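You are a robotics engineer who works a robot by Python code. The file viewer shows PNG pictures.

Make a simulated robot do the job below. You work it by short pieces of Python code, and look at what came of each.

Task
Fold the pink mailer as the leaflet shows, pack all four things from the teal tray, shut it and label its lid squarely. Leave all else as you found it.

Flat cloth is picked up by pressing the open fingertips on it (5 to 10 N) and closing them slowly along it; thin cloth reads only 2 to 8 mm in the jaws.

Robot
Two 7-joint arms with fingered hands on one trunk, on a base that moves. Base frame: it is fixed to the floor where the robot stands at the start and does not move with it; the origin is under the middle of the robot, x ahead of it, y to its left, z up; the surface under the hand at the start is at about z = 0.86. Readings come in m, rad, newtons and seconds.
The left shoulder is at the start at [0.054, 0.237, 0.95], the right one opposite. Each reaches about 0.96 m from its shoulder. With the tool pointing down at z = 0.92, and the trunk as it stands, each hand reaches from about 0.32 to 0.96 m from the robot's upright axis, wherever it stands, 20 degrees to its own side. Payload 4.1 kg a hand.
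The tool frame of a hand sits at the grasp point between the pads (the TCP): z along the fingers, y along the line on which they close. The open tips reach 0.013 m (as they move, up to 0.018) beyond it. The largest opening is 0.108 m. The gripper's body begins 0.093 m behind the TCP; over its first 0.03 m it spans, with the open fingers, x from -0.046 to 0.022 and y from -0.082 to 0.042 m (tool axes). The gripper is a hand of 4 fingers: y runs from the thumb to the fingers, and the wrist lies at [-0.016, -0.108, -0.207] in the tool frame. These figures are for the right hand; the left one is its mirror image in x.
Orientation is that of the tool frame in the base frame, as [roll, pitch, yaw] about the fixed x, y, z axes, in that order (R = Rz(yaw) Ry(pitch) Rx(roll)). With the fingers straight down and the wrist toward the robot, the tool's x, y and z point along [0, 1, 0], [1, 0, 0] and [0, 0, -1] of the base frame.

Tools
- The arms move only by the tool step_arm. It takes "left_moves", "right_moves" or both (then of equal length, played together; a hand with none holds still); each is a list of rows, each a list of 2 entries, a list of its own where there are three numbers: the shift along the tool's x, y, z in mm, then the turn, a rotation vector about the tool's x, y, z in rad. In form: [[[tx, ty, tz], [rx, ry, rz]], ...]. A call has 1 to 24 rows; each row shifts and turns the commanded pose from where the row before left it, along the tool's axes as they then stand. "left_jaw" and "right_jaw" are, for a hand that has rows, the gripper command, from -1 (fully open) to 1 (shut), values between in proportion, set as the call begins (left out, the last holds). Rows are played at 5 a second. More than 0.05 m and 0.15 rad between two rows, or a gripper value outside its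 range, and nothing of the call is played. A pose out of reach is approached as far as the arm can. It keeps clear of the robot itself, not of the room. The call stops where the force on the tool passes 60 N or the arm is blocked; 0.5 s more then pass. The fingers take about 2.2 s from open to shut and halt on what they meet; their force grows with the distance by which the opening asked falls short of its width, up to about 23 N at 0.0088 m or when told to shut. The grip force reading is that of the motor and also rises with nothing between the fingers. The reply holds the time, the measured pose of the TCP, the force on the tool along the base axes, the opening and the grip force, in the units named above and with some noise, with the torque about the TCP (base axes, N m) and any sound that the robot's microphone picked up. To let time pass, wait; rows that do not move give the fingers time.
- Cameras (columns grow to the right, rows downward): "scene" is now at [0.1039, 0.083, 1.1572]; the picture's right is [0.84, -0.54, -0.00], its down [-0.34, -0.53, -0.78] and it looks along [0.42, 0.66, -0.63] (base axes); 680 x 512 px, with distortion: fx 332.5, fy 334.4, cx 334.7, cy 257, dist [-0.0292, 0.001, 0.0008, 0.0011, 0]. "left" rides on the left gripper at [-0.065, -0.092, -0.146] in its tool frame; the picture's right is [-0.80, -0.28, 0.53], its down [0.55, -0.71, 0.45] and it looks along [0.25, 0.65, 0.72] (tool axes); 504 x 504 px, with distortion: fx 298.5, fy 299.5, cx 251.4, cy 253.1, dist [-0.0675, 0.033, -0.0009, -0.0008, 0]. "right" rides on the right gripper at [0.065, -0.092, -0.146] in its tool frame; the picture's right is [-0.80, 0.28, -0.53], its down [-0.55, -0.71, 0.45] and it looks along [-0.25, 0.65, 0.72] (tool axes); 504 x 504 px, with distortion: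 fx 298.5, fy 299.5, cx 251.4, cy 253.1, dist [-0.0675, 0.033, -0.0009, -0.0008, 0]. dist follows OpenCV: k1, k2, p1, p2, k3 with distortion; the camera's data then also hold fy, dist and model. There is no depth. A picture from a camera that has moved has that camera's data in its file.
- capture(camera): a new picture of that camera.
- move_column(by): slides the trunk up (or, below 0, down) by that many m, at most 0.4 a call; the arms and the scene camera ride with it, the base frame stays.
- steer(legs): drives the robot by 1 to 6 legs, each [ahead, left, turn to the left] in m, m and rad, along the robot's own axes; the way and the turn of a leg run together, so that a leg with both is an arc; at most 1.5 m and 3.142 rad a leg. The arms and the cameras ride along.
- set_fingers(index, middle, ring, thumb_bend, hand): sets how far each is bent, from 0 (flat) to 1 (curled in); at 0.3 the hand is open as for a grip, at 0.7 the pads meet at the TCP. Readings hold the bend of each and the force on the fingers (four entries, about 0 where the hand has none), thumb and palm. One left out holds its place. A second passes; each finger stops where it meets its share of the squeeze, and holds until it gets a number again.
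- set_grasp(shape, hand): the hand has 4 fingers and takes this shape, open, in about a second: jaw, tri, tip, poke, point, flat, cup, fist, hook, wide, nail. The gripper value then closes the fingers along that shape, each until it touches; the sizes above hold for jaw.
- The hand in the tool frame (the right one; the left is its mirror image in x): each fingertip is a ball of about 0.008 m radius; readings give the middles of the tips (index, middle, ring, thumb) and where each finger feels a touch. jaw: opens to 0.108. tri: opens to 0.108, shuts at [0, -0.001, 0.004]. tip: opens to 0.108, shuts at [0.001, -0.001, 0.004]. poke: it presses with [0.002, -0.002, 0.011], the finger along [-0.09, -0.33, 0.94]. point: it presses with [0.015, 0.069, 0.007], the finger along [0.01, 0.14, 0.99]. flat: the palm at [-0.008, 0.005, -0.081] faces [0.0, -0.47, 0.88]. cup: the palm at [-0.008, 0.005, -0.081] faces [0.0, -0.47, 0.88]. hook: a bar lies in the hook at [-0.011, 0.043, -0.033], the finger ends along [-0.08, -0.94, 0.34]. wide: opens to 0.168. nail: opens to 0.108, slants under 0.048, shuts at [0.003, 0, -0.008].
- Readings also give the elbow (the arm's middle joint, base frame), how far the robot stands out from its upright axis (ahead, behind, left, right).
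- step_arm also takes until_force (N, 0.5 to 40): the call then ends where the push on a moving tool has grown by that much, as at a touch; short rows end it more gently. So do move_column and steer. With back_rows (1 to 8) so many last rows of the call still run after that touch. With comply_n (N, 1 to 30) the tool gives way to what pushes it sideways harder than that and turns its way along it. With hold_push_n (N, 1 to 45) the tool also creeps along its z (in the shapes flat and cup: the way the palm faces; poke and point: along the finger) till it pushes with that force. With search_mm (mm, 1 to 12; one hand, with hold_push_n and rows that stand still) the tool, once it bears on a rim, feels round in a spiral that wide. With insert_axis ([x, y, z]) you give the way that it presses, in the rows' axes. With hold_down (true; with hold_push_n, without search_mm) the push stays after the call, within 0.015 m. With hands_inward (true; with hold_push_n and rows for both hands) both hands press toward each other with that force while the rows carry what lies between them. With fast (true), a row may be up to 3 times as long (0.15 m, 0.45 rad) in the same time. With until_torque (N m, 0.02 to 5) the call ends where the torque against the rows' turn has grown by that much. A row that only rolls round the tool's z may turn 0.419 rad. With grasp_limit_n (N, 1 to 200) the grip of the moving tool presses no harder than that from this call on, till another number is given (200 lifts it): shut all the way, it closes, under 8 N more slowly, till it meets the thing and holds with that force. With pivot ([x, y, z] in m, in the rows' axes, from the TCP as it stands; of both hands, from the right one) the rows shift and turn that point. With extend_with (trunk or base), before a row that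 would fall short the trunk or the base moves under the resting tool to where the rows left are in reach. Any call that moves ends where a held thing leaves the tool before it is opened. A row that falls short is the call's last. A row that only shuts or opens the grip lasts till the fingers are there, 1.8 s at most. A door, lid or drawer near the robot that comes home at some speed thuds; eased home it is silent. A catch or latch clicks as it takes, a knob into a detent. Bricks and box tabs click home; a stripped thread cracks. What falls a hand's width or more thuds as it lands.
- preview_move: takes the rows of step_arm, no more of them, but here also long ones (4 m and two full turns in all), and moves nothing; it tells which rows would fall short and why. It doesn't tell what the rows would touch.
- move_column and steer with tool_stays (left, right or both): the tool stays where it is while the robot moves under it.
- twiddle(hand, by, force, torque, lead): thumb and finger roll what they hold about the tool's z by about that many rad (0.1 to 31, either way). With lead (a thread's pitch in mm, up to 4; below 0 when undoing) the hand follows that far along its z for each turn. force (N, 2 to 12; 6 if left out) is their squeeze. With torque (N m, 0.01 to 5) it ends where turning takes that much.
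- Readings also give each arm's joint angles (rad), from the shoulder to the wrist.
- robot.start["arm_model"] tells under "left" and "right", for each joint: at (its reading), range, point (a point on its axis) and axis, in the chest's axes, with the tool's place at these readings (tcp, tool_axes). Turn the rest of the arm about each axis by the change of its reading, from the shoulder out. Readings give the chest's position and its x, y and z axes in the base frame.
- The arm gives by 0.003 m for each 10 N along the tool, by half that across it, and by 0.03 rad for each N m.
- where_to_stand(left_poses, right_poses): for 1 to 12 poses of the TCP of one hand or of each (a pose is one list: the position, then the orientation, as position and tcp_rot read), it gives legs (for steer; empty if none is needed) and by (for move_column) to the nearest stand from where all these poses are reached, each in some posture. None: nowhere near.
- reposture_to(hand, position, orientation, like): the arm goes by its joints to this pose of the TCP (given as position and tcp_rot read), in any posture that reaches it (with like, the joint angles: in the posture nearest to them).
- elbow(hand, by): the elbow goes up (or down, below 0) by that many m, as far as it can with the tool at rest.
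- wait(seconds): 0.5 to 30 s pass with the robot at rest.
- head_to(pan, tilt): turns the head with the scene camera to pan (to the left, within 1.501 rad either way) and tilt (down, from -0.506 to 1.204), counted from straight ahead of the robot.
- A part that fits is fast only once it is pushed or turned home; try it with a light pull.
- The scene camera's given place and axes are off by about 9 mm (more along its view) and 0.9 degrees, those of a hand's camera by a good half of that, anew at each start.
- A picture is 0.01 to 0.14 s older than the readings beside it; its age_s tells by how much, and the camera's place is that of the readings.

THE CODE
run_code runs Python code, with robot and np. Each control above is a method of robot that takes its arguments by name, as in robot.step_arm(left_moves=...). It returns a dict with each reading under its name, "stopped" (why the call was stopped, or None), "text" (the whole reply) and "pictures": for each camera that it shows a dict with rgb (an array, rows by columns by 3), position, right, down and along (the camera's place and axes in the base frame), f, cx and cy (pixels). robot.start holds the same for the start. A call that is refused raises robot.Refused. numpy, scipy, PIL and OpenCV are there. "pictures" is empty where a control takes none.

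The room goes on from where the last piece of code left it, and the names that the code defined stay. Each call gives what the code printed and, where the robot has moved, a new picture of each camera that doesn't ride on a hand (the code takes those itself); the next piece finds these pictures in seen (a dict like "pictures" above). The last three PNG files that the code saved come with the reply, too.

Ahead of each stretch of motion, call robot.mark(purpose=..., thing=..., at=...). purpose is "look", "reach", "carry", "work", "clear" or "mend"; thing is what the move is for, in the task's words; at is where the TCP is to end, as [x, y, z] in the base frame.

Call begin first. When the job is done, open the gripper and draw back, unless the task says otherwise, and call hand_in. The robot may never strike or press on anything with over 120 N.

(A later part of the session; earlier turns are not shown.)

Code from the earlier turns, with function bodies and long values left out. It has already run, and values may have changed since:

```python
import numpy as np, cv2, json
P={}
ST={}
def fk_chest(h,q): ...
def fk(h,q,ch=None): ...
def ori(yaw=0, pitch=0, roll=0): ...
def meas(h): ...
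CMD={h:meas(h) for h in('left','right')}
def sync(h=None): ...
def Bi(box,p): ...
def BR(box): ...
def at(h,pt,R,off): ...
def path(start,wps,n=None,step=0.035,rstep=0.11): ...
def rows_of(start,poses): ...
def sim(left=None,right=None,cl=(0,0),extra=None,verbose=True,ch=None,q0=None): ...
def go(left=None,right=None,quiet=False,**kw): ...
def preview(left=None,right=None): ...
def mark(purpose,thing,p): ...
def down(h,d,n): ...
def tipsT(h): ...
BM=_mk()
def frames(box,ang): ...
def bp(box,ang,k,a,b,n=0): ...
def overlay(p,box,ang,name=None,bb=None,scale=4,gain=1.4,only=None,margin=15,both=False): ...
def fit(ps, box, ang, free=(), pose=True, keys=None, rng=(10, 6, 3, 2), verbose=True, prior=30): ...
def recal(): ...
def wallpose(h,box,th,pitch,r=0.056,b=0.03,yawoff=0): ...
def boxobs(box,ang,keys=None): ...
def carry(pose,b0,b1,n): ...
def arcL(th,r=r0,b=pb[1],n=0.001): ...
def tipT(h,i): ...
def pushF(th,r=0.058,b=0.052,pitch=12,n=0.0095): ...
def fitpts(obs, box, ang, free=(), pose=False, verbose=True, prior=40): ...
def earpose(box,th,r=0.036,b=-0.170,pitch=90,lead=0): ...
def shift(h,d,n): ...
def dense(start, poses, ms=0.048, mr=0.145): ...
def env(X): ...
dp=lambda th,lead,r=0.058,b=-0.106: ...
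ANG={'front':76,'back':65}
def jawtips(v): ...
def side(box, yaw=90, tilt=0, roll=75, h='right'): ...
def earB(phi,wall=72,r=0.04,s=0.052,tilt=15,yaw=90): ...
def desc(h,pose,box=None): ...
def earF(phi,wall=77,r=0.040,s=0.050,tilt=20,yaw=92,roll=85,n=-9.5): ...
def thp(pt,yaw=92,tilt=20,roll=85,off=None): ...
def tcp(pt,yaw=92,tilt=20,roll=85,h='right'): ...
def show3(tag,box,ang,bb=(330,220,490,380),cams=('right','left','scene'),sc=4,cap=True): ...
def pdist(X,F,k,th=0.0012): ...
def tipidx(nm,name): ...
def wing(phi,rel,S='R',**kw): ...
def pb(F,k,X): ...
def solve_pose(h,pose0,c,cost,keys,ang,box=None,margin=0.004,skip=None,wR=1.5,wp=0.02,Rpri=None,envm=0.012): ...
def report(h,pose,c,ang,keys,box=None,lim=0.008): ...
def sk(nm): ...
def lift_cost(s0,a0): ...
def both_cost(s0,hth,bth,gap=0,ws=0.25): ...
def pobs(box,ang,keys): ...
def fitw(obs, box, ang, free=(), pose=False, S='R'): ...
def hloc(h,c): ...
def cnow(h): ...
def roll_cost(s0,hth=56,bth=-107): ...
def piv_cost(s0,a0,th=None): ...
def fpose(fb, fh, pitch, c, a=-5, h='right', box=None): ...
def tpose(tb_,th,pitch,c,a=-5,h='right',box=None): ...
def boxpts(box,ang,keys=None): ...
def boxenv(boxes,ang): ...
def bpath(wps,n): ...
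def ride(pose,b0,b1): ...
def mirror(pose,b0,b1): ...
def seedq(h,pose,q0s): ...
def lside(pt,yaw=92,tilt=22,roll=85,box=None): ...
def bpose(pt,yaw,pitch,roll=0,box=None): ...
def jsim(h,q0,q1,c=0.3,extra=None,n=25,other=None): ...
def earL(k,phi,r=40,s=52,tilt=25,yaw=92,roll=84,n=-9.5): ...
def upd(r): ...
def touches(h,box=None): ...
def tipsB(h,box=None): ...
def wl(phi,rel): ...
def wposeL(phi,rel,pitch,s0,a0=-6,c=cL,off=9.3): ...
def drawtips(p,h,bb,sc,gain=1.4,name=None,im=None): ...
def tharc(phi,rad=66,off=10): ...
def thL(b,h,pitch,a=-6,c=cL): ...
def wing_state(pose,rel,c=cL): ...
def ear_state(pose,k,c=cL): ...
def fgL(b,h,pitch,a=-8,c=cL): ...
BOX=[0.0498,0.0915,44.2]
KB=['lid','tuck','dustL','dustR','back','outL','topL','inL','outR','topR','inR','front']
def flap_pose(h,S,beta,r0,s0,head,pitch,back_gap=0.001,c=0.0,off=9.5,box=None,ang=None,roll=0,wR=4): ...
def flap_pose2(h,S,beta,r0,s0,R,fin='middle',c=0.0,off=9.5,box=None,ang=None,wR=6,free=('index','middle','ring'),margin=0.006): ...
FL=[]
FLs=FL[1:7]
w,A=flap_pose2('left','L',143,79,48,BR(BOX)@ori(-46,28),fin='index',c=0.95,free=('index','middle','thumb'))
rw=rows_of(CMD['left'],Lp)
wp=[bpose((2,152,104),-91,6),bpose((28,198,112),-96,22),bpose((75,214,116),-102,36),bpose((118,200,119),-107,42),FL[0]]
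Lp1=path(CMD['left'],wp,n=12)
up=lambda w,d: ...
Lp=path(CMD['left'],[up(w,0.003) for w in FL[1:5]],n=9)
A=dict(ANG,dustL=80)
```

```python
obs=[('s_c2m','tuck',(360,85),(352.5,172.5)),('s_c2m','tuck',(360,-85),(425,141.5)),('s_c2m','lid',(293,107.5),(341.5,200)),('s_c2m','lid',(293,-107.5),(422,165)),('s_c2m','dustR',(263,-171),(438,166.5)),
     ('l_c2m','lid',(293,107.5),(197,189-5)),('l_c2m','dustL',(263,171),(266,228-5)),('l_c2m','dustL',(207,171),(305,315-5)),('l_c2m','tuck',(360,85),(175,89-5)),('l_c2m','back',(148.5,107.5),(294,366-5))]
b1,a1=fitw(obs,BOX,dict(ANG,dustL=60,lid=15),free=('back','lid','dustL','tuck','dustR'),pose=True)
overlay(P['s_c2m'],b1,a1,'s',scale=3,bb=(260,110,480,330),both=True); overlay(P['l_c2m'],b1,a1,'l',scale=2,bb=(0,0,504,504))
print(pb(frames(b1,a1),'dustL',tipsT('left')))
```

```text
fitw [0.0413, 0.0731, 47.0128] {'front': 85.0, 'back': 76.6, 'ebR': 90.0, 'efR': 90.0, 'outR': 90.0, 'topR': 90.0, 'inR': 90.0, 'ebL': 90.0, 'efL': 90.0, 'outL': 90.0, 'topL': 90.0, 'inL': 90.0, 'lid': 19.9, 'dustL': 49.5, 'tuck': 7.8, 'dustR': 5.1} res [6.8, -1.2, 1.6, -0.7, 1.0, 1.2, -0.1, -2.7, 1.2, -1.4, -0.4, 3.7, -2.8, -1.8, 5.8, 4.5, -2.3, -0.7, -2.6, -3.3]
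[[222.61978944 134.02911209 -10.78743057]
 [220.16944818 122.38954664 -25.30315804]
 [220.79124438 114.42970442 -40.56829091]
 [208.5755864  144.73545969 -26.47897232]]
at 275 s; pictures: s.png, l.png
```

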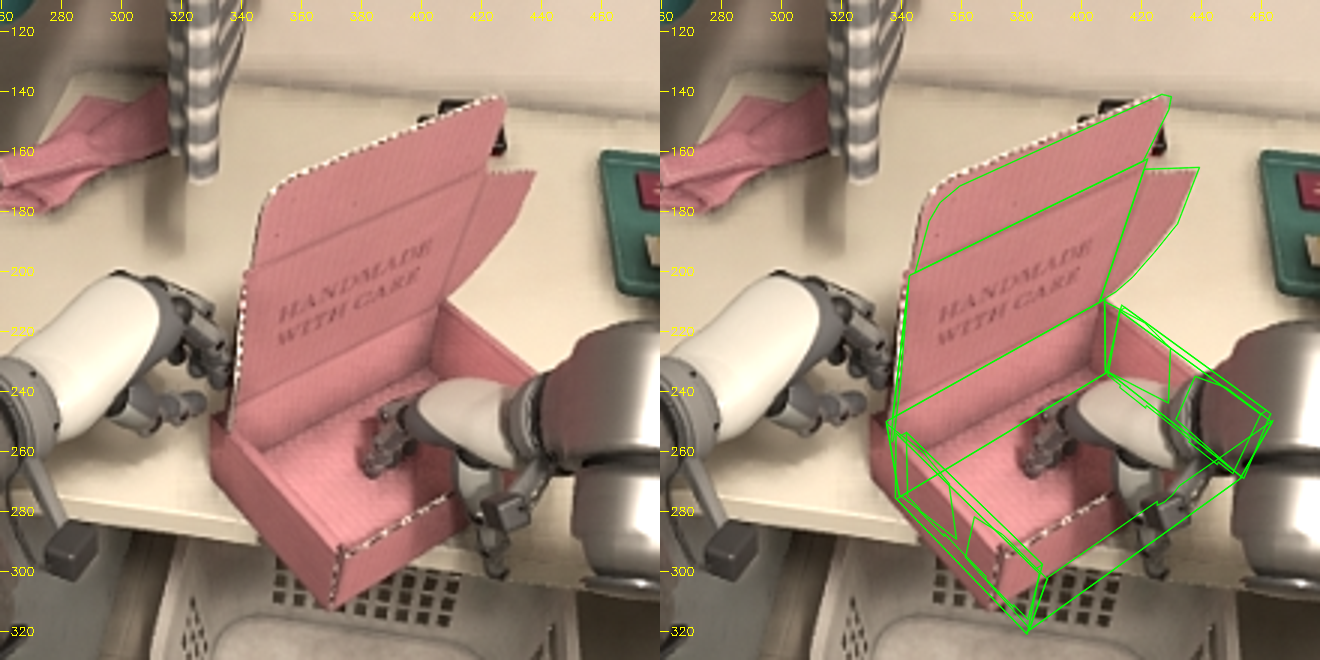

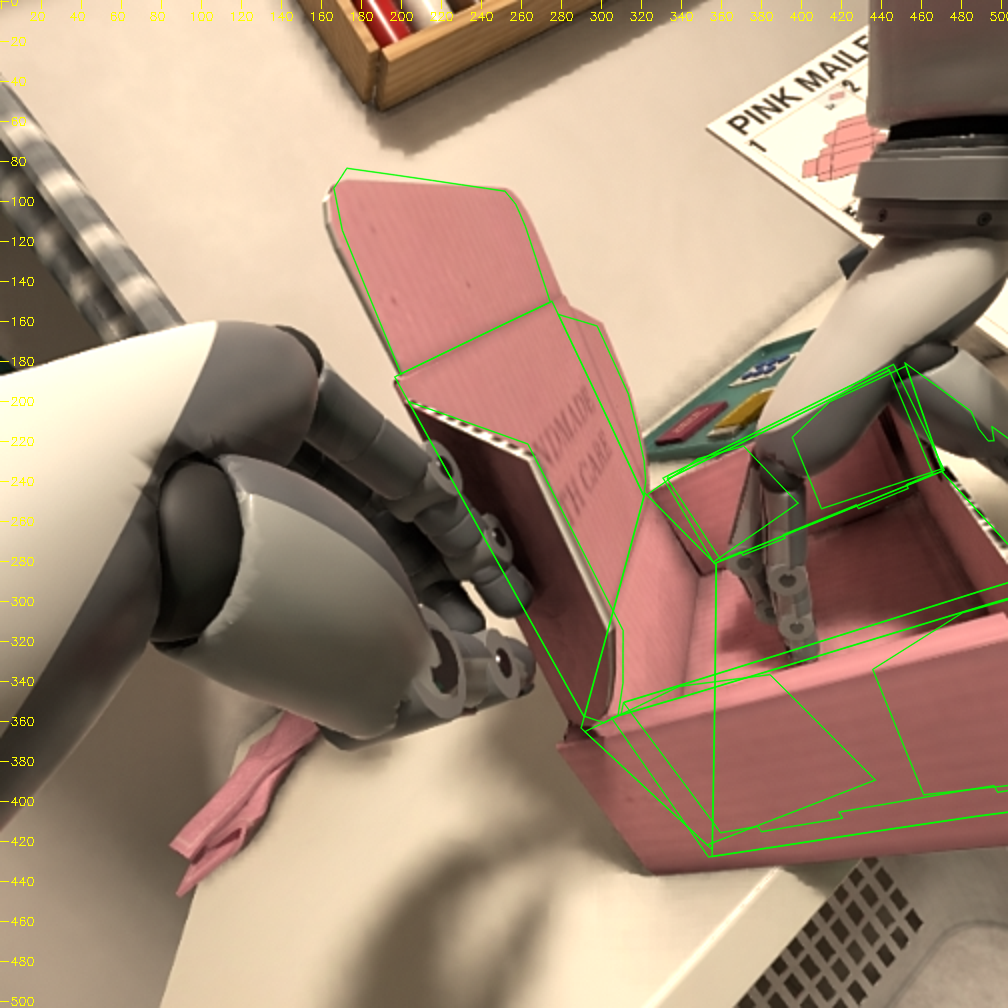

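```python
b1,a1=fitw(obs[1:8],BOX,dict(ANG,dustL=60,lid=15,back=88),free=('back','lid','dustL'),pose=False)
b1,a1=fit([P['s_c2m'],P['r_c2m']],BOX,a1,free=('front','back','lid','dustL','dustR'),pose=True)
overlay(P['s_c2m'],b1,a1,'s',scale=3,bb=(260,110,480,330),both=True); overlay(P['l_c2m'],b1,a1,'l',scale=4,bb=(180,160,400,400),both=True)
print(pb(frames(b1,a1),'dustL',tipsT('left')))
for q in BM['dustL'][3]: print(np.round(Bi(b1,bp(b1,a1,'dustL',*q))*1000,1))
```

```text
fitw [0.0498, 0.0915, 44.2] {'front': 85.0, 'back': 92.2, 'ebR': 90.0, 'efR': 90.0, 'outR': 90.0, 'topR': 90.0, 'inR': 90.0, 'ebL': 90.0, 'efL': 90.0, 'outL': 90.0, 'topL': 90.0, 'inL': 90.0, 'lid': 6.0, 'dustL': 55.6} res [1.3, -0.9, -0.6, 1.3, 2.4, -0.4, 2.7, -0.3, -4.5, 3.2, -0.9, -1.5, 4.9, 5.6]
fit box [0.0495, 0.092, 44.1482] {'front': np.float64(84.8), 'back': np.float64(88.8), 'lid': np.float64(11.0), 'dustL': np.float64(38.8), 'dustR': np.float64(-2.5)} n [199, 122] med 0.53 {'front': 65, 'back': 4, 'lid': 12, 'dustL': 2, 'dustR': 21}
[[223.01934034 135.86434122   1.91793442]
 [219.55372701 128.06448433 -14.79558575]
 [219.31286432 123.88967643 -31.507347  ]
 [209.04158211 150.51412665 -10.2515381 ]]
[ 76.  107.5  75.5]
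[ 65.2 120.4  77.7]
[ 54.2 132.   85.9]
[ 40.9 144.5 103.9]
[ 27.  157.  125.9]
[ 17.4 157.  181.1]
[ 53.1 107.5 208.5]
at 275 s; pictures: s.png, l.png
```

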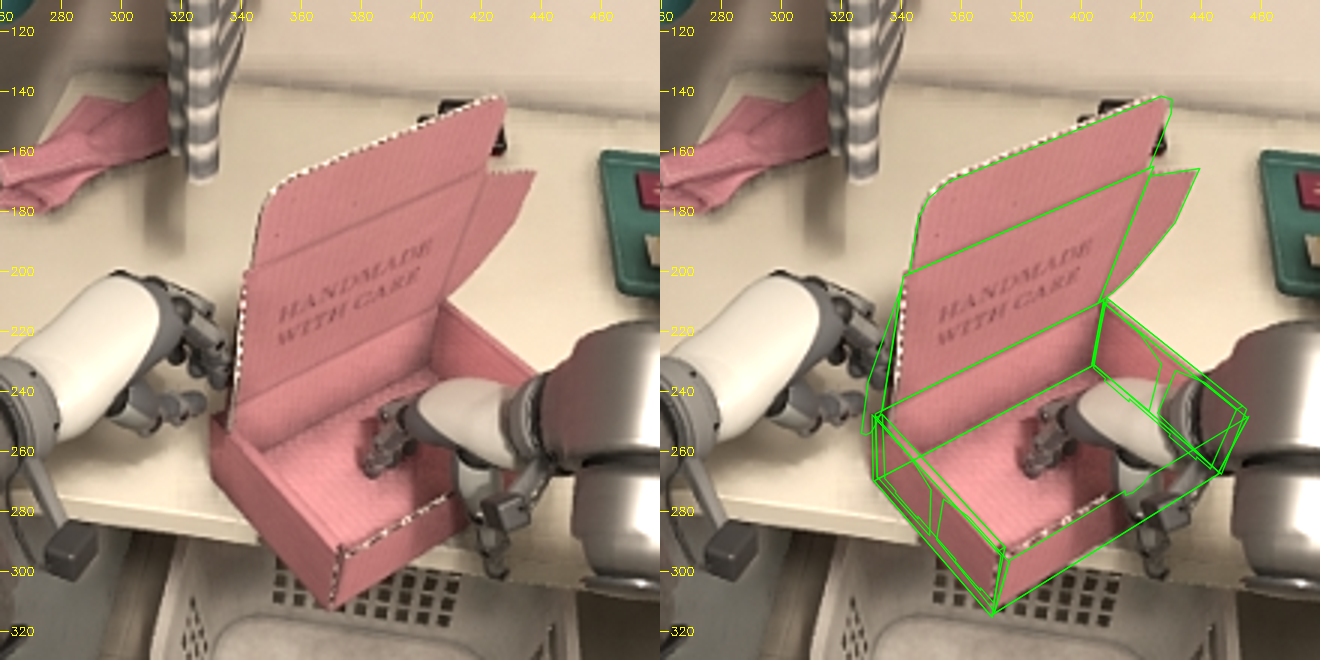

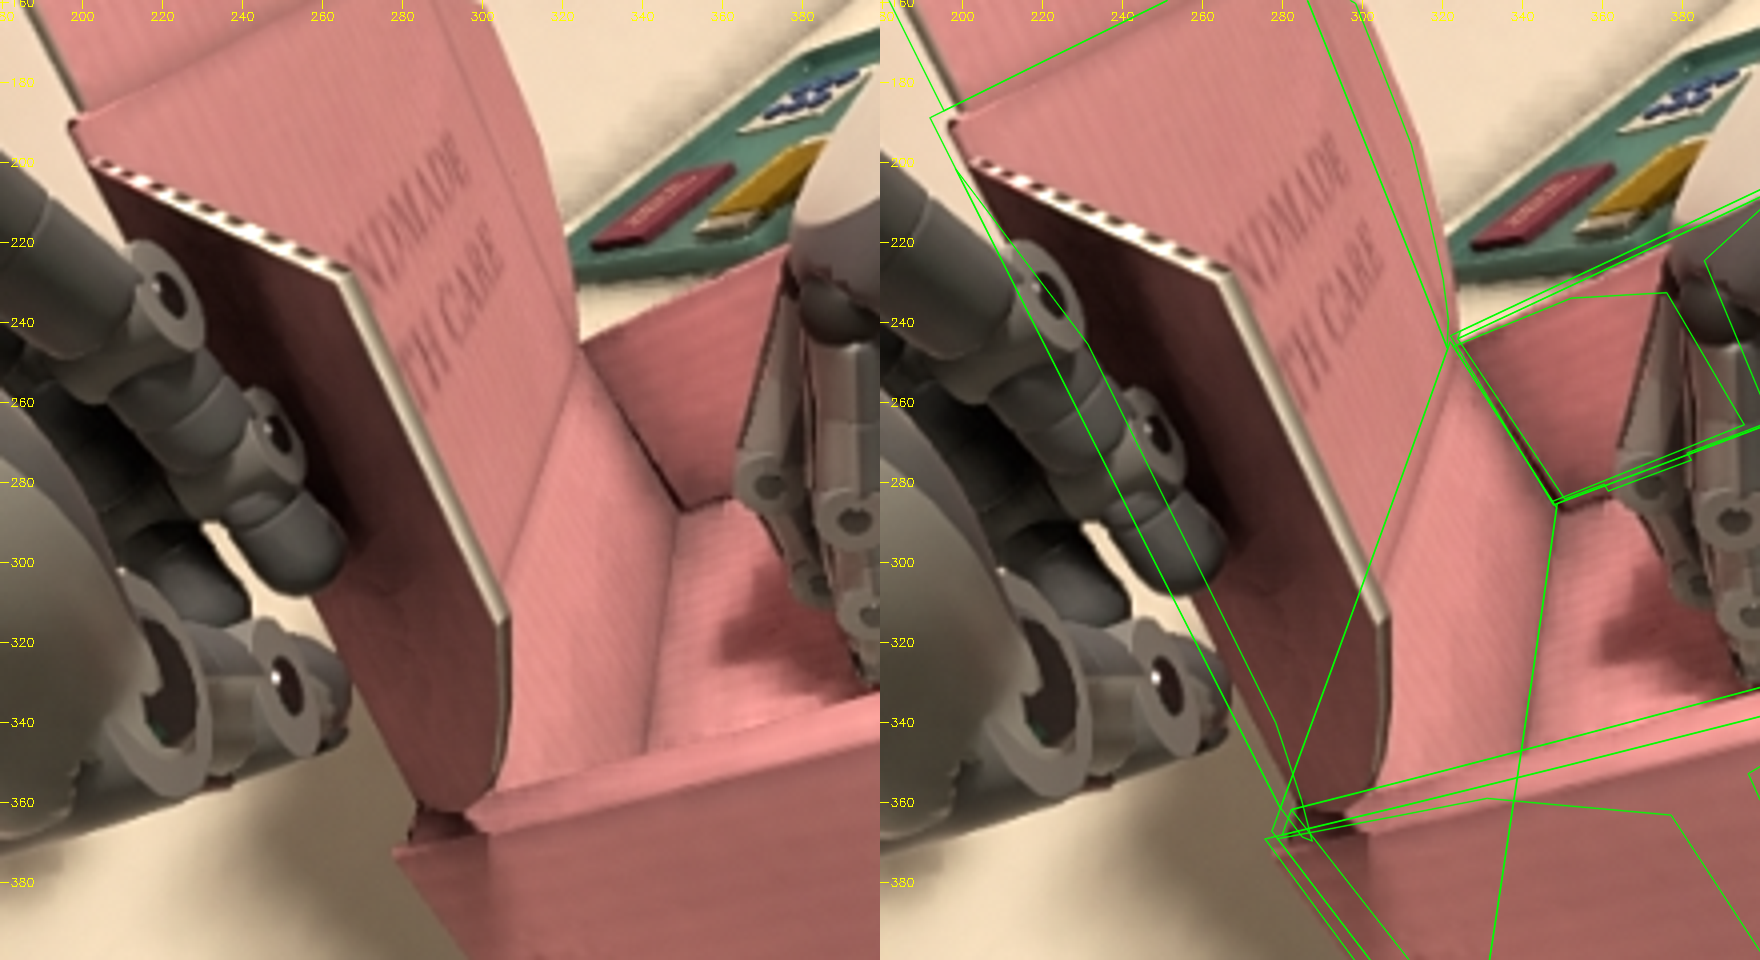

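```python
AM=dict(ANG,back=87,lid=4); F2=[]
for beta,r0,s0,head,pitch in ((88,72,38,-64,32),(108,76,42,-54,30),(128,79,44,-46,28),(144,80,44,-40,28)):
    w,A=flap_pose2('left','L',beta,r0,s0,BR(BOX)@ori(head,pitch),fin='index',c=0.95,free=('index','middle','thumb'),ang=AM); F2.append(w)
    print(beta,report('left',w,0.95,A,KB,lim=0.007))
    print('     ',report('left',w,0.95,dict(A,back=89,lid=11),['lid','tuck'],lim=0.015))
Lp=path(CMD['left'],[up(w,0.002) for w in F2],n=9)
sim(left=Lp,cl=(0.95,0));
```

```text
88 p [ 42.7 132.  142.6] z [ 0.23 -0.56 -0.8 ] y [ 0.37 -0.71  0.6 ] th [ 39. 139. 133.] ix [ 39. 118. 146.] | dustL/index -0
      p [ 42.7 132.  142.6] z [ 0.23 -0.56 -0.8 ] y [ 0.37 -0.71  0.6 ] th [ 39. 139. 133.] ix [ 39. 118. 146.] | lid/index-3 13, lid/middle-3 9
108 p [ 34.9 117.6 146.5] z [ 0.33 -0.51 -0.79] y [ 0.49 -0.63  0.61] th [ 31. 124. 137.] ix [ 34. 104. 150.] | dustL/index -0, dustL/middle-3 5
      p [ 34.9 117.6 146.5] z [ 0.33 -0.51 -0.79] y [ 0.49 -0.63  0.61] th [ 31. 124. 137.] ix [ 34. 104. 150.] | lid/index-6 12, lid/middle-8 -1, lid/ring-3 9, tuck/middle-8 10
128 p [ 34.5 101.9 149.5] z [ 0.44 -0.43 -0.79] y [ 0.59 -0.52  0.62] th [ 29. 107. 140.] ix [ 36.  88. 153.] | lid/ring-8 7, dustL/index -0, dustL/middle-3 3, dustL/ring-8 6
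      p [ 34.5 101.9 149.5] z [ 0.44 -0.43 -0.79] y [ 0.59 -0.52  0.62] th [ 29. 107. 140.] ix [ 36.  88. 153.] | lid/index-6 12, lid/middle-8 -7, lid/ring-3 -1, tuck/middle-9 -0, tuck/ring-9 10
144 p [ 37.8  90.4 150.7] z [ 0.55 -0.29 -0.78] y [ 0.7  -0.35  0.63] th [ 31.  94. 141.] ix [ 43.  78. 154.] | dustL/index -0, dustL/middle-3 2, dustL/ring-3 6
      p [ 37.8  90.4 150.7] z [ 0.55 -0.29 -0.78] y [ 0.7  -0.35  0.63] th [ 31.  94. 141.] ix [ 43.  78. 154.] | lid/index-2 6, lid/middle-8 -8, lid/ring-3 -6, tuck/index-7 12, tuck/middle-9 -3, tuck/ring-9 3
Traceback (most recent call last):
  File "code163", line 7, in <module>
    sim(left=Lp,cl=(0.95,0));
    ~~~^^^^^^^^^^^^^^^^^^^^^
  File "code19", line 72, in sim
    q[h],e,m=ik(h,W(p),RT@R,q[h],ch,it=12,pull=0.01)
             ~~^^^^^^^^^^^^^^^^^^^^^^^^^^^^^^^^^^^^^
  File "code12", line 14, in ik
    pp,RR,pts,ax=fk_chest(h,q)
                 ~~~~~~~~^^^^^
  File "code10", line 12, in fk_chest
    m=AM[h]; R=np.eye(3); t=np.zeros(3); pts=[];axs=[]
      ~~^^^
KeyError: 'left'
at 275 s; pictures: none, as the robot has not moved
```

```python
AM=robot.start['arm_model']
p,R,_,_=fk('left',np.array(ST['left_joint angles']),None); print(p,ST['left_position'])
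```

```text
[0.15245562 0.3051131  1.00471107] [0.1534, 0.3071, 1.0031]
at 275 s; pictures: none, as the robot has not moved
```

```python
A2=dict(ANG,back=88,lid=6); F2=[]
for beta,r0,s0,head,pitch in ((88,72,37,-66,35),(108,76,42,-56,36),(128,79,44,-48,36),(144,80,44,-44,36)):
    w,A=flap_pose2('left','L',beta,r0,s0,BR(BOX)@ori(head,pitch),fin='index',c=0.95,free=('index','middle','thumb'),ang=A2); F2.append(w)
    print(beta,report('left',w,0.95,A,KB,lim=0.007))
Lp=path(CMD['left'],[up(w,0.002) for w in F2],n=9)
q=sim(left=Lp,cl=(0.95,0)); preview(left=Lp)
```

```text
88 p [ 39.2 131.9 140.6] z [ 0.23 -0.57 -0.79] y [ 0.33 -0.72  0.61] th [ 36. 139. 131.] ix [ 36. 118. 144.] | dustL/index -0
108 p [ 30.4 117.5 144. ] z [ 0.34 -0.53 -0.77] y [ 0.44 -0.64  0.63] th [ 27. 124. 134.] ix [ 29. 104. 148.] | dustL/index -0, dustL/middle-2 5
128 p [ 29.4 101.8 146.9] z [ 0.47 -0.45 -0.76] y [ 0.56 -0.51  0.65] th [ 24. 107. 137.] ix [ 31.  88. 151.] | lid/ring-8 7, dustL/index -0, dustL/middle-3 3, dustL/ring-3 6
144 p [ 33.2  90.4 147.7] z [ 0.61 -0.35 -0.71] y [ 0.63 -0.34  0.7 ] th [ 28.  94. 137.] ix [ 38.  78. 152.] | dustL/index -0, dustL/middle 2, dustL/ring-3 6
  n 9 joint margin {'left': (np.float64(0.28), 0)} {'left': [0.35, 0.11, -0.82, 1.89, -0.95, -1.4, 1.11]}
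   hands 14@8 cam/cam
every row is in reach
left fingertips at the last pose, as now bent (base frame): [[0.205, 0.271, 1.012], [0.194, 0.286, 1.012], [0.182, 0.298, 1.016], [0.187, 0.268, 0.997]]
at 275 s; pictures: scene
```

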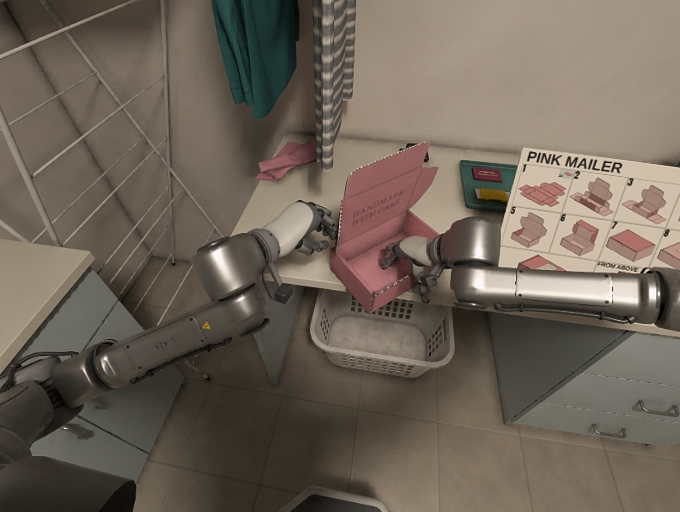

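```python
F2=[]
for beta,r0,s0,head,pitch in ((88,72,37,-68,35),(108,76,42,-61,36),(128,79,44,-56,36),(143,80,45,-55,36)):
    w,A=flap_pose2('left','L',beta,r0,s0,BR(BOX)@ori(head,pitch),fin='index',c=0.95,free=('index','middle','ring','thumb'),ang=A2,wR=25,margin=0.003); F2.append(w)
    print(beta,report('left',w,0.95,A,KB,lim=0.007))
Lp=path(CMD['left'],[up(w,0.002) for w in F2],n=9)
q=sim(left=Lp,cl=(0.95,0))
r=go(left=Lp)
A=dict(A2,dustL=140); show3('c2n',BOX,A,bb=(260,110,480,330),sc=3,cams=('left','right','scene'))
print(np.round(tipsB('left',BOX),0),touches('left',BOX))
```

```text
88 p [ 39.7 132.  141. ] z [ 0.21 -0.55 -0.81] y [ 0.31 -0.74  0.59] th [ 37. 139. 132.] ix [ 36. 118. 144.] | dustL/index-2 -0, dustL/middle-3 7
108 p [ 31.5 117.6 144.4] z [ 0.29 -0.54 -0.79] y [ 0.39 -0.69  0.61] th [ 28. 124. 135.] ix [ 29. 104. 148.] | lid/ring-8 6, dustL/index-2 -0, dustL/middle-8 3, dustL/ring-8 6
128 p [ 31.  102.3 146.8] z [ 0.42 -0.52 -0.75] y [ 0.47 -0.58  0.66] th [ 27. 108. 137.] ix [ 31.  88. 151.] | lid/ring-5 3, dustL/index 0, dustL/middle 1, dustL/ring-3 2
143 p [ 34.2  91.6 147.6] z [ 0.56 -0.46 -0.69] y [ 0.51 -0.47  0.72] th [ 30.  96. 137.] ix [ 36.  78. 152.] | lid/ring-3 3, dustL/index 1, dustL/middle -0, dustL/ring-3 0
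  n 9 joint margin {'left': (np.float64(0.27), 1)} {'left': [0.32, 0.25, -0.83, 1.99, -0.83, -1.22, 1.06]}
   
t 277.4 stopped None ["left joints allow a turn about the tool's z of: [5.934, -0.698]"]
   left [  7.5 182.2 147.7] err [-3.   1.2 -1.9] [0.2 0.4 0.2] F [-2.2  2.   0.3] M [-0.03 -0.02 -0.02] gap 0.0045 ff [0.3, 1.7, 0.0, 0.0, 0.0, 0.0] q [0.33, 0.26, -0.85, 2.0, -0.83, -1.24, 1.06]
[[ 34.  81. 152.]
 [ 47.  95. 153.]
 [ 56. 109. 156.]
 [ 29.  99. 136.]] [[37.5, 72.8, 153.4], [53.1, 85.8, 170.6], None, None]
at 277 s; pictures: scene, l.png, r.png, s.png
```

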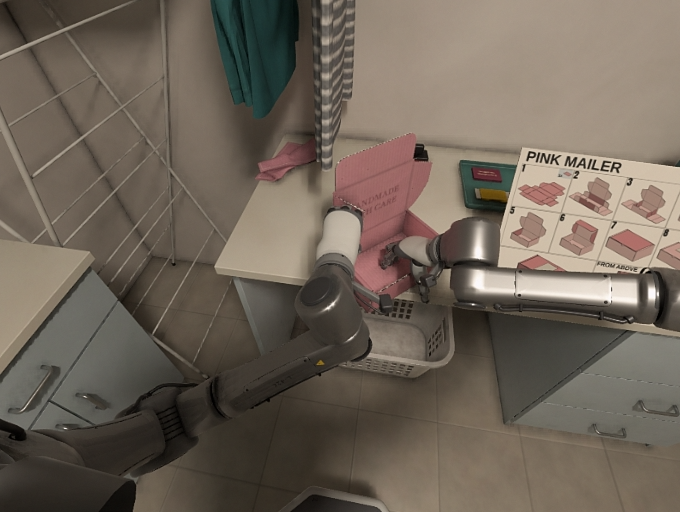

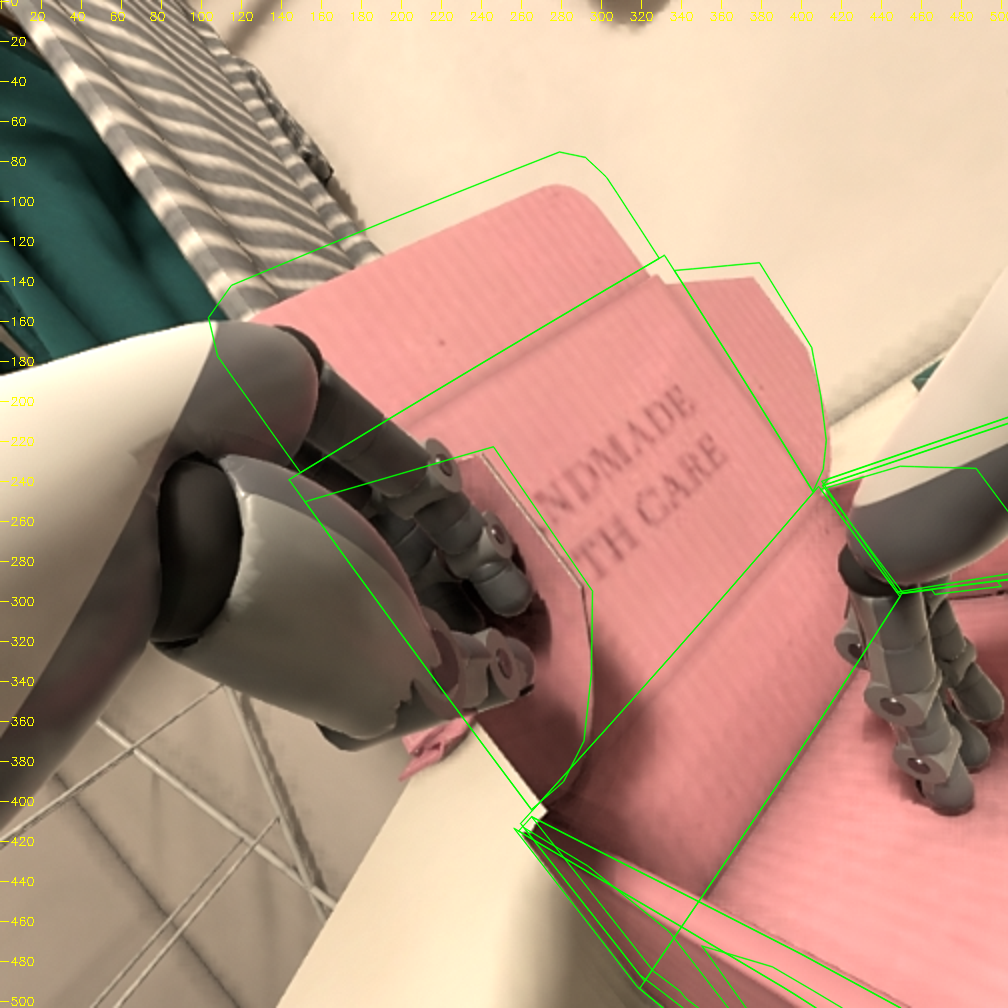

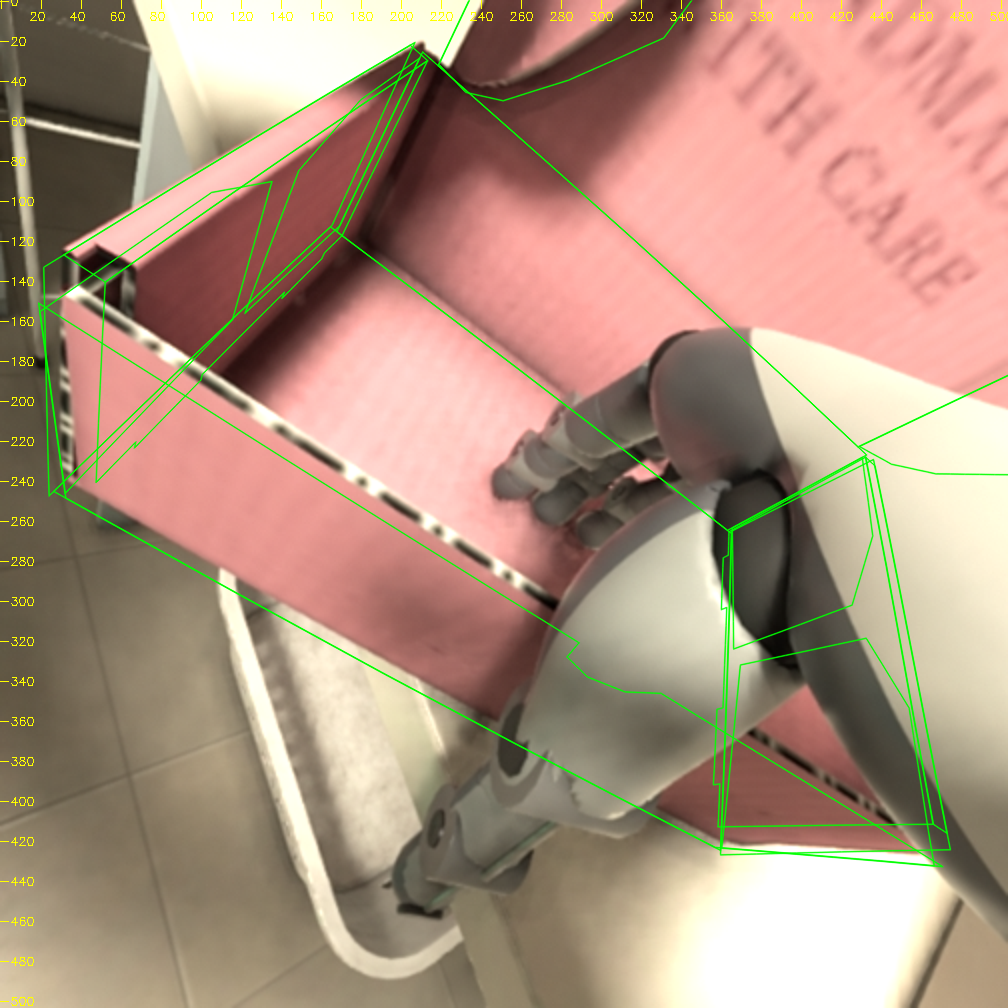

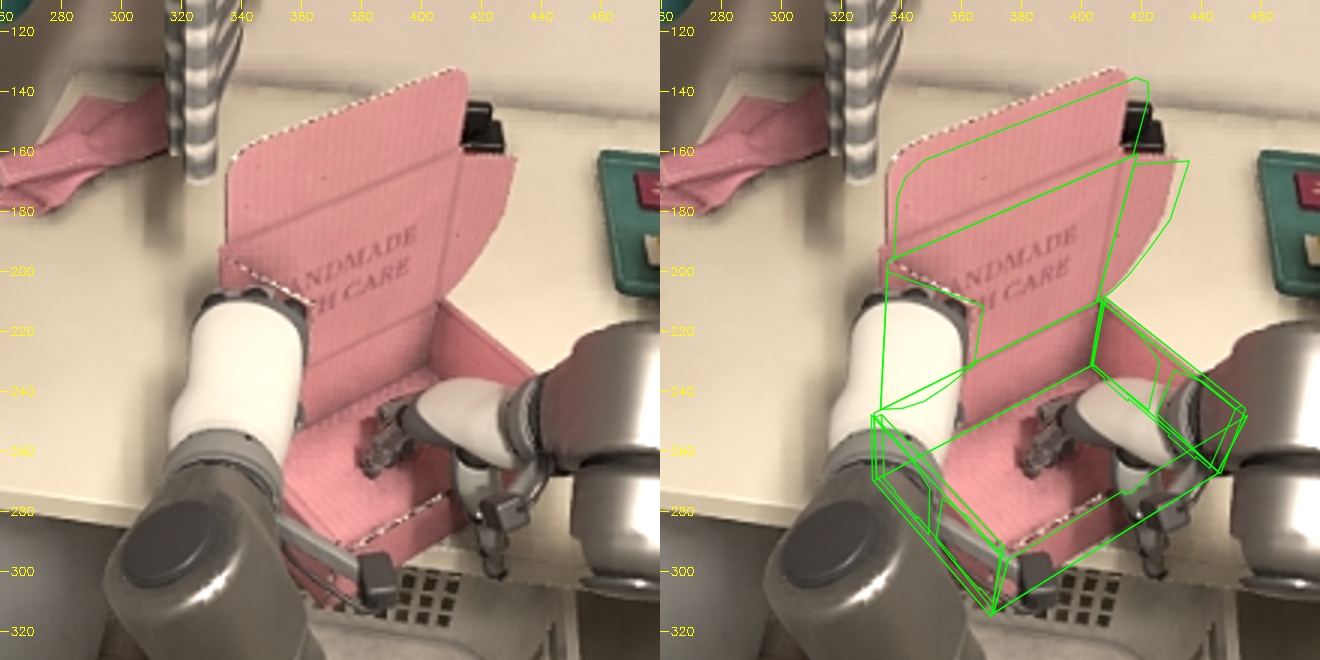

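```python
b1,a1=fit([P['s_c2n'],P['r_c2n']],[0.052,0.091,43],dict(ANG,dustL=130,lid=5,back=86),free=('front','back','lid','dustL','dustR','tuck'),pose=True)
overlay(P['s_c2n'],b1,a1,'s',scale=3,bb=(260,110,480,330),both=True)
BOX=[float(v) for v in b1]
AF=dict(ANG,back=85,lid=5,dustL=68)
LH=bpose((-8,18,15.5),-65,6)
print(report('left',LH,0.95,AF,KB,lim=0.03))
FR=[];FRA=[]
for beta,r0,s0,head,pitch,roll,dl in ((-15,55,48,-5,0,0,(85,4)),(0,55,48,-8,0,0,(85,5)),(28,56,46,-16,3,0,(88,9)),(55,60,46,-28,6,0,(89,11)),(82,66,45,-40,10,0,(89,10)),(108,72,45,-50,14,0,(88,7)),(128,76,45,-56,16,0,(87,4)),(144,78,45,-60,18,0,(85,2))):
    w,A=flap_pose2('right','R',beta,r0,s0,BR(BOX)@ori(head,pitch,roll),fin='index',c=0.6,free=('index',),ang=dict(AF,back=dl[0],lid=dl[1]),wR=10); FR.append(w); FRA.append(A)
    print(beta,report('right',w,0.6,A,KB,lim=0.009))
qL=seedq('left',LH,[ST['left_joint angles']]); print(qL)
sim(left=[LH],right=path(FR[0],FR[1:],n=20),cl=(0.95,0.6),q0={'left':qL[0]});
```

```text
fit box [0.0524, 0.0938, 43.7034] {'front': np.float64(84.8), 'back': np.float64(89.8), 'lid': np.float64(0.8), 'dustL': np.float64(130.0), 'dustR': np.float64(-3.8), 'tuck': np.float64(-2.2)} n [150, 126] med 0.48 {'front': 62, 'back': 2, 'lid': 5, 'dustL': 3, 'dustR': 17, 'tuck': 33}
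p [-8.  18.  15.5] z [ 0.04 -0.09 -0.99] y [ 0.42 -0.9   0.1 ] th [-12.  28.  11.] ix [-12.   4.  13.] | dustL/flange 28, dustL/wrist-4 15
-15 p [  79.3 -169.6  131.5] z [-0.02  0.12 -0.99] y [0.95 0.31 0.02] th [  52. -181.  128.] ix [ 104. -151.  129.] | dustR/index 0, dustR/middle 3
0 p [  63.2 -168.8  132.8] z [-0.    0.06 -1.  ] y [0.99 0.14 0.01] th [  34. -175.  130.] ix [  91. -156.  130.] | dustR/index 0, dustR/middle 4
28 p [  26.6 -155.3  131.4] z [ 0.05 -0.01 -1.  ] y [ 0.98 -0.21  0.05] th [  -3. -152.  127.] ix [  57. -153.  129.] | dustR/index -0, dustR/middle 6
55 p [   3.4 -135.8  129.4] z [ 0.09 -0.05 -0.99] y [ 0.88 -0.47  0.1 ] th [ -24. -124.  124.] ix [  34. -142.  128.] | dustR/index -0, dustR/middle 9
82 p [  -5.6 -111.1  132.9] z [ 0.13 -0.07 -0.99] y [ 0.76 -0.64  0.14] th [-30. -94. 126.] ix [  23. -123.  133.] | dustR/index -0
108 p [ -0.5 -85.9 140.3] z [ 0.19 -0.09 -0.98] y [ 0.62 -0.76  0.19] th [-21. -65. 132.] ix [  25. -103.  143.] | dustR/index -0
128 p [ 12.1 -67.9 146. ] z [ 0.21 -0.16 -0.97] y [ 0.52 -0.81  0.25] th [ -5. -46. 136.] ix [ 36. -87. 150.] | dustR/index -0
144 p [ 28.8 -56.  148.9] z [ 0.19 -0.24 -0.95] y [ 0.47 -0.83  0.3 ] th [ 13. -33. 137.] ix [ 51. -77. 154.] | dustR/index -0
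(array([ 0.6168077 ,  0.2927557 , -0.88683142,  1.75749589,  0.16965768,
       -1.29076896,  0.777347  ]), np.float64(0.6941856977982573))
  n 20 joint margin {'left': (np.float64(0.7), 0), 'right': (np.float64(0.46), 19)} {'left': [0.65, 0.34, -0.95, 1.76, 0.2, -1.27, 0.85], 'right': [1.34, 0.62, -1.56, 1.83, 0.43, -1.54, 1.98]}
   l:table 2@0 thumb | r:leaflet 39@1 wrist | hands 10@19 wrist/wrist2
at 277 s; pictures: s.png
```

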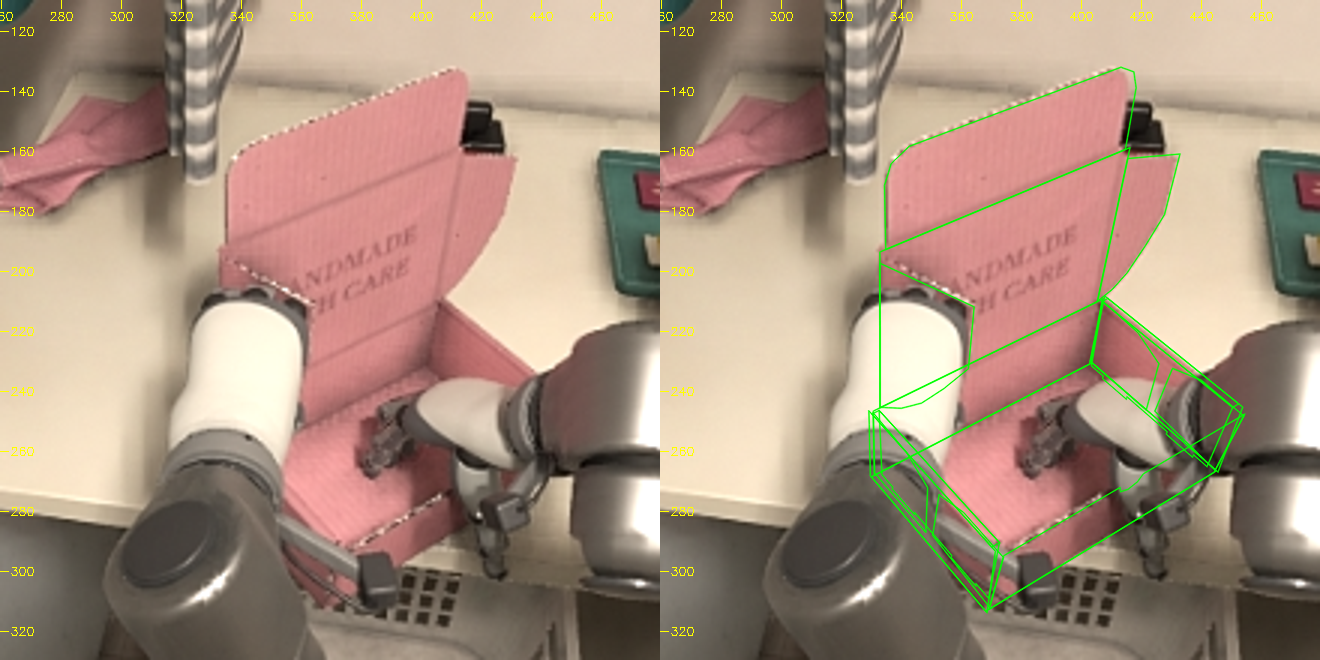

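```python
LH=bpose((-16,28,15.5),-68,8)
print(report('left',LH,0.95,AF,KB,lim=0.03))
FR=[];FRA=[]
for beta,r0,s0,head,pitch,roll,dl in ((-15,53,48,-8,2,0,(85,4)),(0,53,48,-10,2,0,(85,5)),(28,54,46,-14,4,2,(88,9)),(55,58,46,-18,6,5,(89,11)),(82,64,45,-22,8,8,(89,10)),(108,72,45,-25,10,11,(88,7)),(128,76,45,-27,12,14,(87,4)),(144,78,45,-28,14,16,(85,2))):
    w,A=flap_pose2('right','R',beta,r0,s0,BR(BOX)@ori(head,pitch,roll),fin='index',c=0.6,free=('index',),ang=dict(AF,back=dl[0],lid=dl[1]),wR=10); FR.append(w); FRA.append(A)
    print(beta,report('right',w,0.6,A,KB,lim=0.009))
qL=seedq('left',LH,[ST['left_joint angles']]); print(qL)
q=sim(left=[LH],right=path(FR[0],FR[1:],n=20),cl=(0.95,0.6),q0={'left':qL[0]})
# tuck flap
AT=dict(AF,dustR=68,back=85,lid=3)
def tuckpose(beta,psi,b0=-45,s0=48,A=None,head=0):
    A=dict(A or AT,tuck=beta); pt=bp(BOX,A,'tuck',293+s0,b0,0); R=BR(BOX)@ori(head,psi)
    return at('right',pt,R,np.array([0,0,0.004])),A
TK=[]
for beta,psi in ((0,10),(20,30),(45,45),(70,55),(95,65)):
    w,A=tuckpose(beta,psi); TK.append(w); print(beta,report('right',w,0.97,A,KB,lim=0.009))
q=sim(left=[LH],right=path(TK[0],TK[1:],n=12),cl=(0.95,0.97),q0={'left':qL[0],'right':q['right']})
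```

```text
p [-16.   28.   15.5] z [ 0.05 -0.13 -0.99] y [ 0.37 -0.92  0.14] th [-20.  38.  11.] ix [-20.  14.  13.] | dustL/palm-10 28, dustL/flange-2 27, dustL/wrist-4 19
-15 p [  78.7 -168.9  129.2] z [-0.01  0.13 -0.99] y [0.96 0.28 0.03] th [  51. -180.  125.] ix [ 104. -152.  127.] | dustR/index 0, dustR/middle 4
0 p [  62.5 -167.7  129.6] z [ 0.04  0.08 -1.  ] y [0.99 0.09 0.04] th [  33. -173.  125.] ix [  91. -156.  128.] | dustR/index 0, dustR/middle 4
28 p [  26.8 -155.4  128.5] z [ 0.08  0.02 -1.  ] y [ 0.98 -0.21  0.07] th [  -3. -152.  124.] ix [  57. -153.  127.] | dustR/index -0, dustR/middle 6
55 p [   3.2 -141.2  126.6] z [ 0.13  0.05 -0.99] y [ 0.94 -0.32  0.1 ] th [ -25. -134.  121.] ix [  34. -142.  127.] | dustR/index -0
82 p [  -7.6 -120.4  130.1] z [ 0.18  0.08 -0.98] y [ 0.91 -0.39  0.14] th [ -35. -111.  123.] ix [  23. -123.  131.] | dustR/index -0
108 p [ -5.1 -98.  139.9] z [ 0.24  0.1  -0.97] y [ 0.88 -0.45  0.17] th [-32. -87. 132.] ix [  25. -103.  143.] | dustR/index -0
128 p [  5.8 -81.3 145.9] z [ 0.29  0.12 -0.95] y [ 0.85 -0.49  0.2 ] th [-20. -69. 137.] ix [ 36. -87. 150.] | dustR/index -0
144 p [ 21.4 -69.8 148.9] z [ 0.34  0.12 -0.93] y [ 0.83 -0.51  0.23] th [ -4. -57. 139.] ix [ 51. -77. 154.] | dustR/index -0
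(array([ 0.58620859,  0.32713677, -0.90472093,  1.81369777,  0.15961676,
       -1.24766859,  0.75867019]), np.float64(0.6995722282347066))
  n 20 joint margin {'left': (np.float64(0.69), 19), 'right': (np.float64(0.65), 17)} {'left': [0.62, 0.36, -0.95, 1.82, 0.18, -1.23, 0.82], 'right': [1.15, 0.88, -1.37, 1.85, 0.47, -0.77, 1.54]}
   l:table 2@0 thumb | r:leaflet 33@3 wrist
0 p [ 87. -45. 271.] z [ 0.17  0.   -0.98] y [ 0.98 -0.    0.17] th [ 77. -45. 266.] ix [ 97. -36. 269.] | tuck/index -0, tuck/middle -0, tuck/ring -1, tuck/thumb 0
20 p [ 69.2 -45.  268.2] z [ 0.5  -0.   -0.87] y [ 0.87 -0.    0.5 ] th [ 61. -45. 260.] ix [ 79. -36. 270.] | tuck/index -0, tuck/middle -0, tuck/ring -1, tuck/thumb 0
45 p [ 50.4 -45.  257.1] z [ 0.71  0.   -0.71] y [ 0.71 -0.    0.71] th [ 45. -45. 247.] ix [ 60. -36. 261.] | tuck/index -0, tuck/middle -0, tuck/ring -0, tuck/thumb 0
70 p [ 38.2 -45.  239.4] z [ 0.82 -0.   -0.57] y [0.57 0.   0.82] th [ 35. -45. 229.] ix [ 47. -36. 245.] | tuck/index -0, tuck/middle -0, tuck/ring 1, tuck/thumb -0
95 p [ 34.4 -45.  218.3] z [ 0.91 -0.   -0.42] y [0.42 0.   0.91] th [ 33. -45. 207.] ix [ 42. -36. 225.] | tuck/index -1, tuck/middle -1, tuck/ring 1, tuck/thumb-1 -2
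  n 12 joint margin {'left': (np.float64(0.7), 11), 'right': (np.float64(0.68), 5)} {'left': [0.61, 0.35, -0.93, 1.82, 0.17, -1.24, 0.79], 'right': [0.49, 0.48, -0.61, 1.67, -0.34, 0.02, 1.02]}
   l:table 2@0 thumb
at 277 s; pictures: none, as the robot has not moved
```

```python
print(desc('right',CMD['right']))
Lw=[bpose((5,98,146),-58,38),bpose((-30,104,138),-63,26)]
La=path(CMD['left'],Lw,n=7)
pR,RR=meas('right'); r0=Bi(BOX,pR)*1000
Ra=[CMD['right']]*4+path(CMD['right'],[bpose((r0[0],r0[1]-6,70),0,0)],n=3)
q=sim(left=La,right=Ra,cl=(0.95,0))
Rw=[bpose((-55,-50,130),0,0),bpose((-30,-125,205),-3,0),bpose((35,-163,236),-4,1),bpose((78,-169,218),-2,2),bpose((79,-169,170),6,2),FR[0]]
Rb=path(Ra[-1],Rw,n=16)
Lw2=[bpose((-28,75,118),-66,16),bpose((-18,38,90),-68,10),bpose((-16,28,40),-68,8),(LH[0]+np.array([0,0,-0.006]),LH[1])]
Lb=[La[-1]]*2+path(La[-1],Lw2,n=13)
ex=pobs(BOX,AF,KB)
q=sim(left=Lb,right=Rb,cl=(0.95,0.6),q0=q,extra=ex)
q=sim(left=Lb,right=Rb,cl=(0.95,0.2),q0=q,extra=ex)
for X,s in ((Rb,Ra[-1]),(Lb,La[-1]),(Ra,CMD['right'])):
    rw=rows_of(s,X); print(max(np.linalg.norm(a[0]) for a in rw),max(np.linalg.norm(a[1]) for a in rw))
```

```text
p [-59.9   3.6   9.9] z [-0.02 -0.   -1.  ] y [ 1.   -0.02 -0.02]
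  n 7 joint margin {'left': (np.float64(0.25), 6), 'right': (np.float64(0.51), 6)} {'left': [0.43, 0.41, -0.87, 2.26, -0.16, -1.37, 0.83], 'right': [1.15, 0.9, -1.47, 2.0, 0.76, -0.81, 0.87]}
   r:table -4@0 index
  n 16 joint margin {'left': (np.float64(0.25), 0), 'right': (np.float64(0.51), 0)} {'left': [0.59, 0.34, -0.92, 1.8, 0.16, -1.23, 0.78], 'right': [1.39, 0.43, -1.09, 0.63, 1.89, -1.09, -0.71]}
   l:table -4@14 thumb | l:dustL 19@13 wrist | l:outL 36@14 flange | l:topL 31@14 thumb | l:inL 31@14 thumb | l:front 33@14 thumb | r:leaflet 37@15 wrist | r:dustR 13@15 index | r:front 0@0 thumb
  n 16 joint margin {'left': (np.float64(0.25), 0), 'right': (np.float64(0.51), 0)} {'left': [0.61, 0.36, -0.95, 1.81, 0.17, -1.22, 0.81], 'right': [1.39, 0.43, -1.1, 0.62, 1.9, -1.08, -0.71]}
   l:table -4@14 thumb | l:dustL 19@13 wrist | l:outL 36@14 flange | l:topL 31@14 thumb | l:inL 31@14 thumb | l:front 33@14 thumb | r:leaflet 37@15 wrist | r:lid 37@8 index | r:tuck 40@8 index | r:dustR 18@15 palm | r:front 20@0 thumb
35.57095923643331 0.08701312084967415
19.5816945129884 0.04921087481441475
20.19865522751453 0.010204028616188804
at 277 s; pictures: none, as the robot has not moved
```

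```python
Rs=path(FR[0],FR[1:],n=16)
preview(left=La+Lb,right=Ra+Rb)
preview(left=La+Lb+[Lb[-1]]*16,right=Ra+Rb+Rs)
print(np.linalg.norm(np.diff(fk_chest('right',np.zeros(7))[2],axis=0),axis=1))
```

```text
every row is in reach
left fingertips at the last pose, as now bent (base frame): [[0.239, 0.197, 0.864], [0.24, 0.216, 0.864], [0.241, 0.232, 0.869], [0.218, 0.206, 0.862]]
right fingertips at the last pose, as now bent (base frame): [[0.45, 0.273, 0.985], [0.469, 0.272, 0.983], [0.487, 0.269, 0.984], [0.45, 0.15, 0.983]]
every row is in reach
left fingertips at the last pose, as now bent (base frame): [[0.239, 0.197, 0.865], [0.24, 0.216, 0.865], [0.241, 0.232, 0.869], [0.218, 0.206, 0.862]]
right fingertips at the last pose, as now bent (base frame): [[0.382, 0.241, 1.02], [0.395, 0.228, 1.015], [0.404, 0.212, 1.014], [0.293, 0.162, 0.99]]
[0.07357398 0.11487955 0.26984983 0.11024577 0.23371568 0.05504053]
at 277 s; pictures: scene
```

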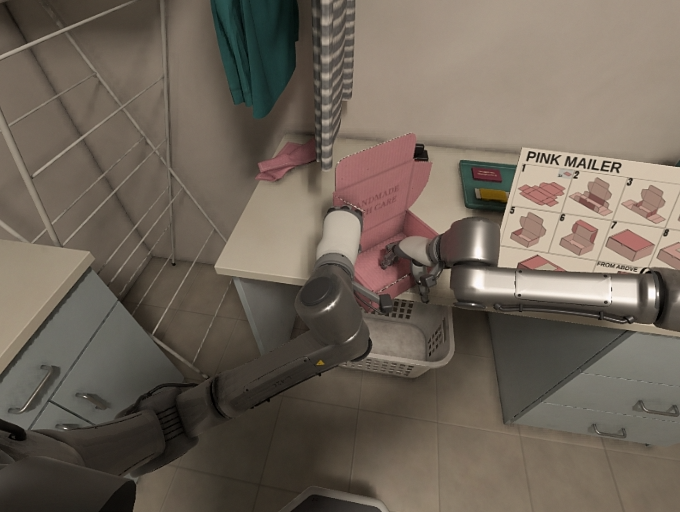

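```python
Ra=[CMD['right']]*3+path(CMD['right'],[bpose((-59,-5,98),0,0)],n=4)
mark('clear','left dust flap of the pink mailer',La[-1][0])
r=go(left=La,right=Ra)
show3('c2o',BOX,AF,bb=(260,110,480,330),sc=3,cams=('scene',))
b1,a1=fit([P['s_c2o']],BOX,AF,free=('back','lid','dustL','dustR','tuck'),pose=True)
overlay(P['s_c2o'],b1,a1,'s',scale=3,bb=(260,110,480,330),both=True);
```

```text
t 280.0 stopped None ["left joints allow a turn about the tool's z of: [5.585, -1.047]", "right joints allow a turn about the tool's z of: [2.269, -3.491]"]
   left [-40.7 148.3 133.7] err [ 0.4  0.1 -4.3] [0.5 0.2 0.3] F [ 1.3 -0.8 -0.3] M [ 0.    0.01 -0.01] gap 0.0044 ff [0.1, 0.0, 0.0, 0.0, 0.0, 0.0] q [0.44, 0.42, -0.88, 2.27, -0.17, -1.38, 0.84]
   right [14.7 47.8 95.3] err [ 1.6 -1.6 -2.7] [-0.4  0.8 -0.1] F [ 0.1  0.3 -0.5] M [ 0.01  0.02 -0.01] gap 0.1039 ff [0.0, 0.0, 0.0, 0.0, 0.1, 0.1] q [1.22, 0.93, -1.48, 2.03, 0.83, -0.82, 0.88]
fit box [0.0681, 0.0842, 40.9755] {'back': np.float64(93.3), 'lid': np.float64(0.8), 'dustL': np.float64(68.0), 'dustR': np.float64(2.9), 'tuck': np.float64(-17.9)} n [112] med 0.25 {'back': 0, 'lid': 6, 'dustL': 0, 'dustR': 17, 'tuck': 19}
at 280 s; pictures: scene, s.png
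```

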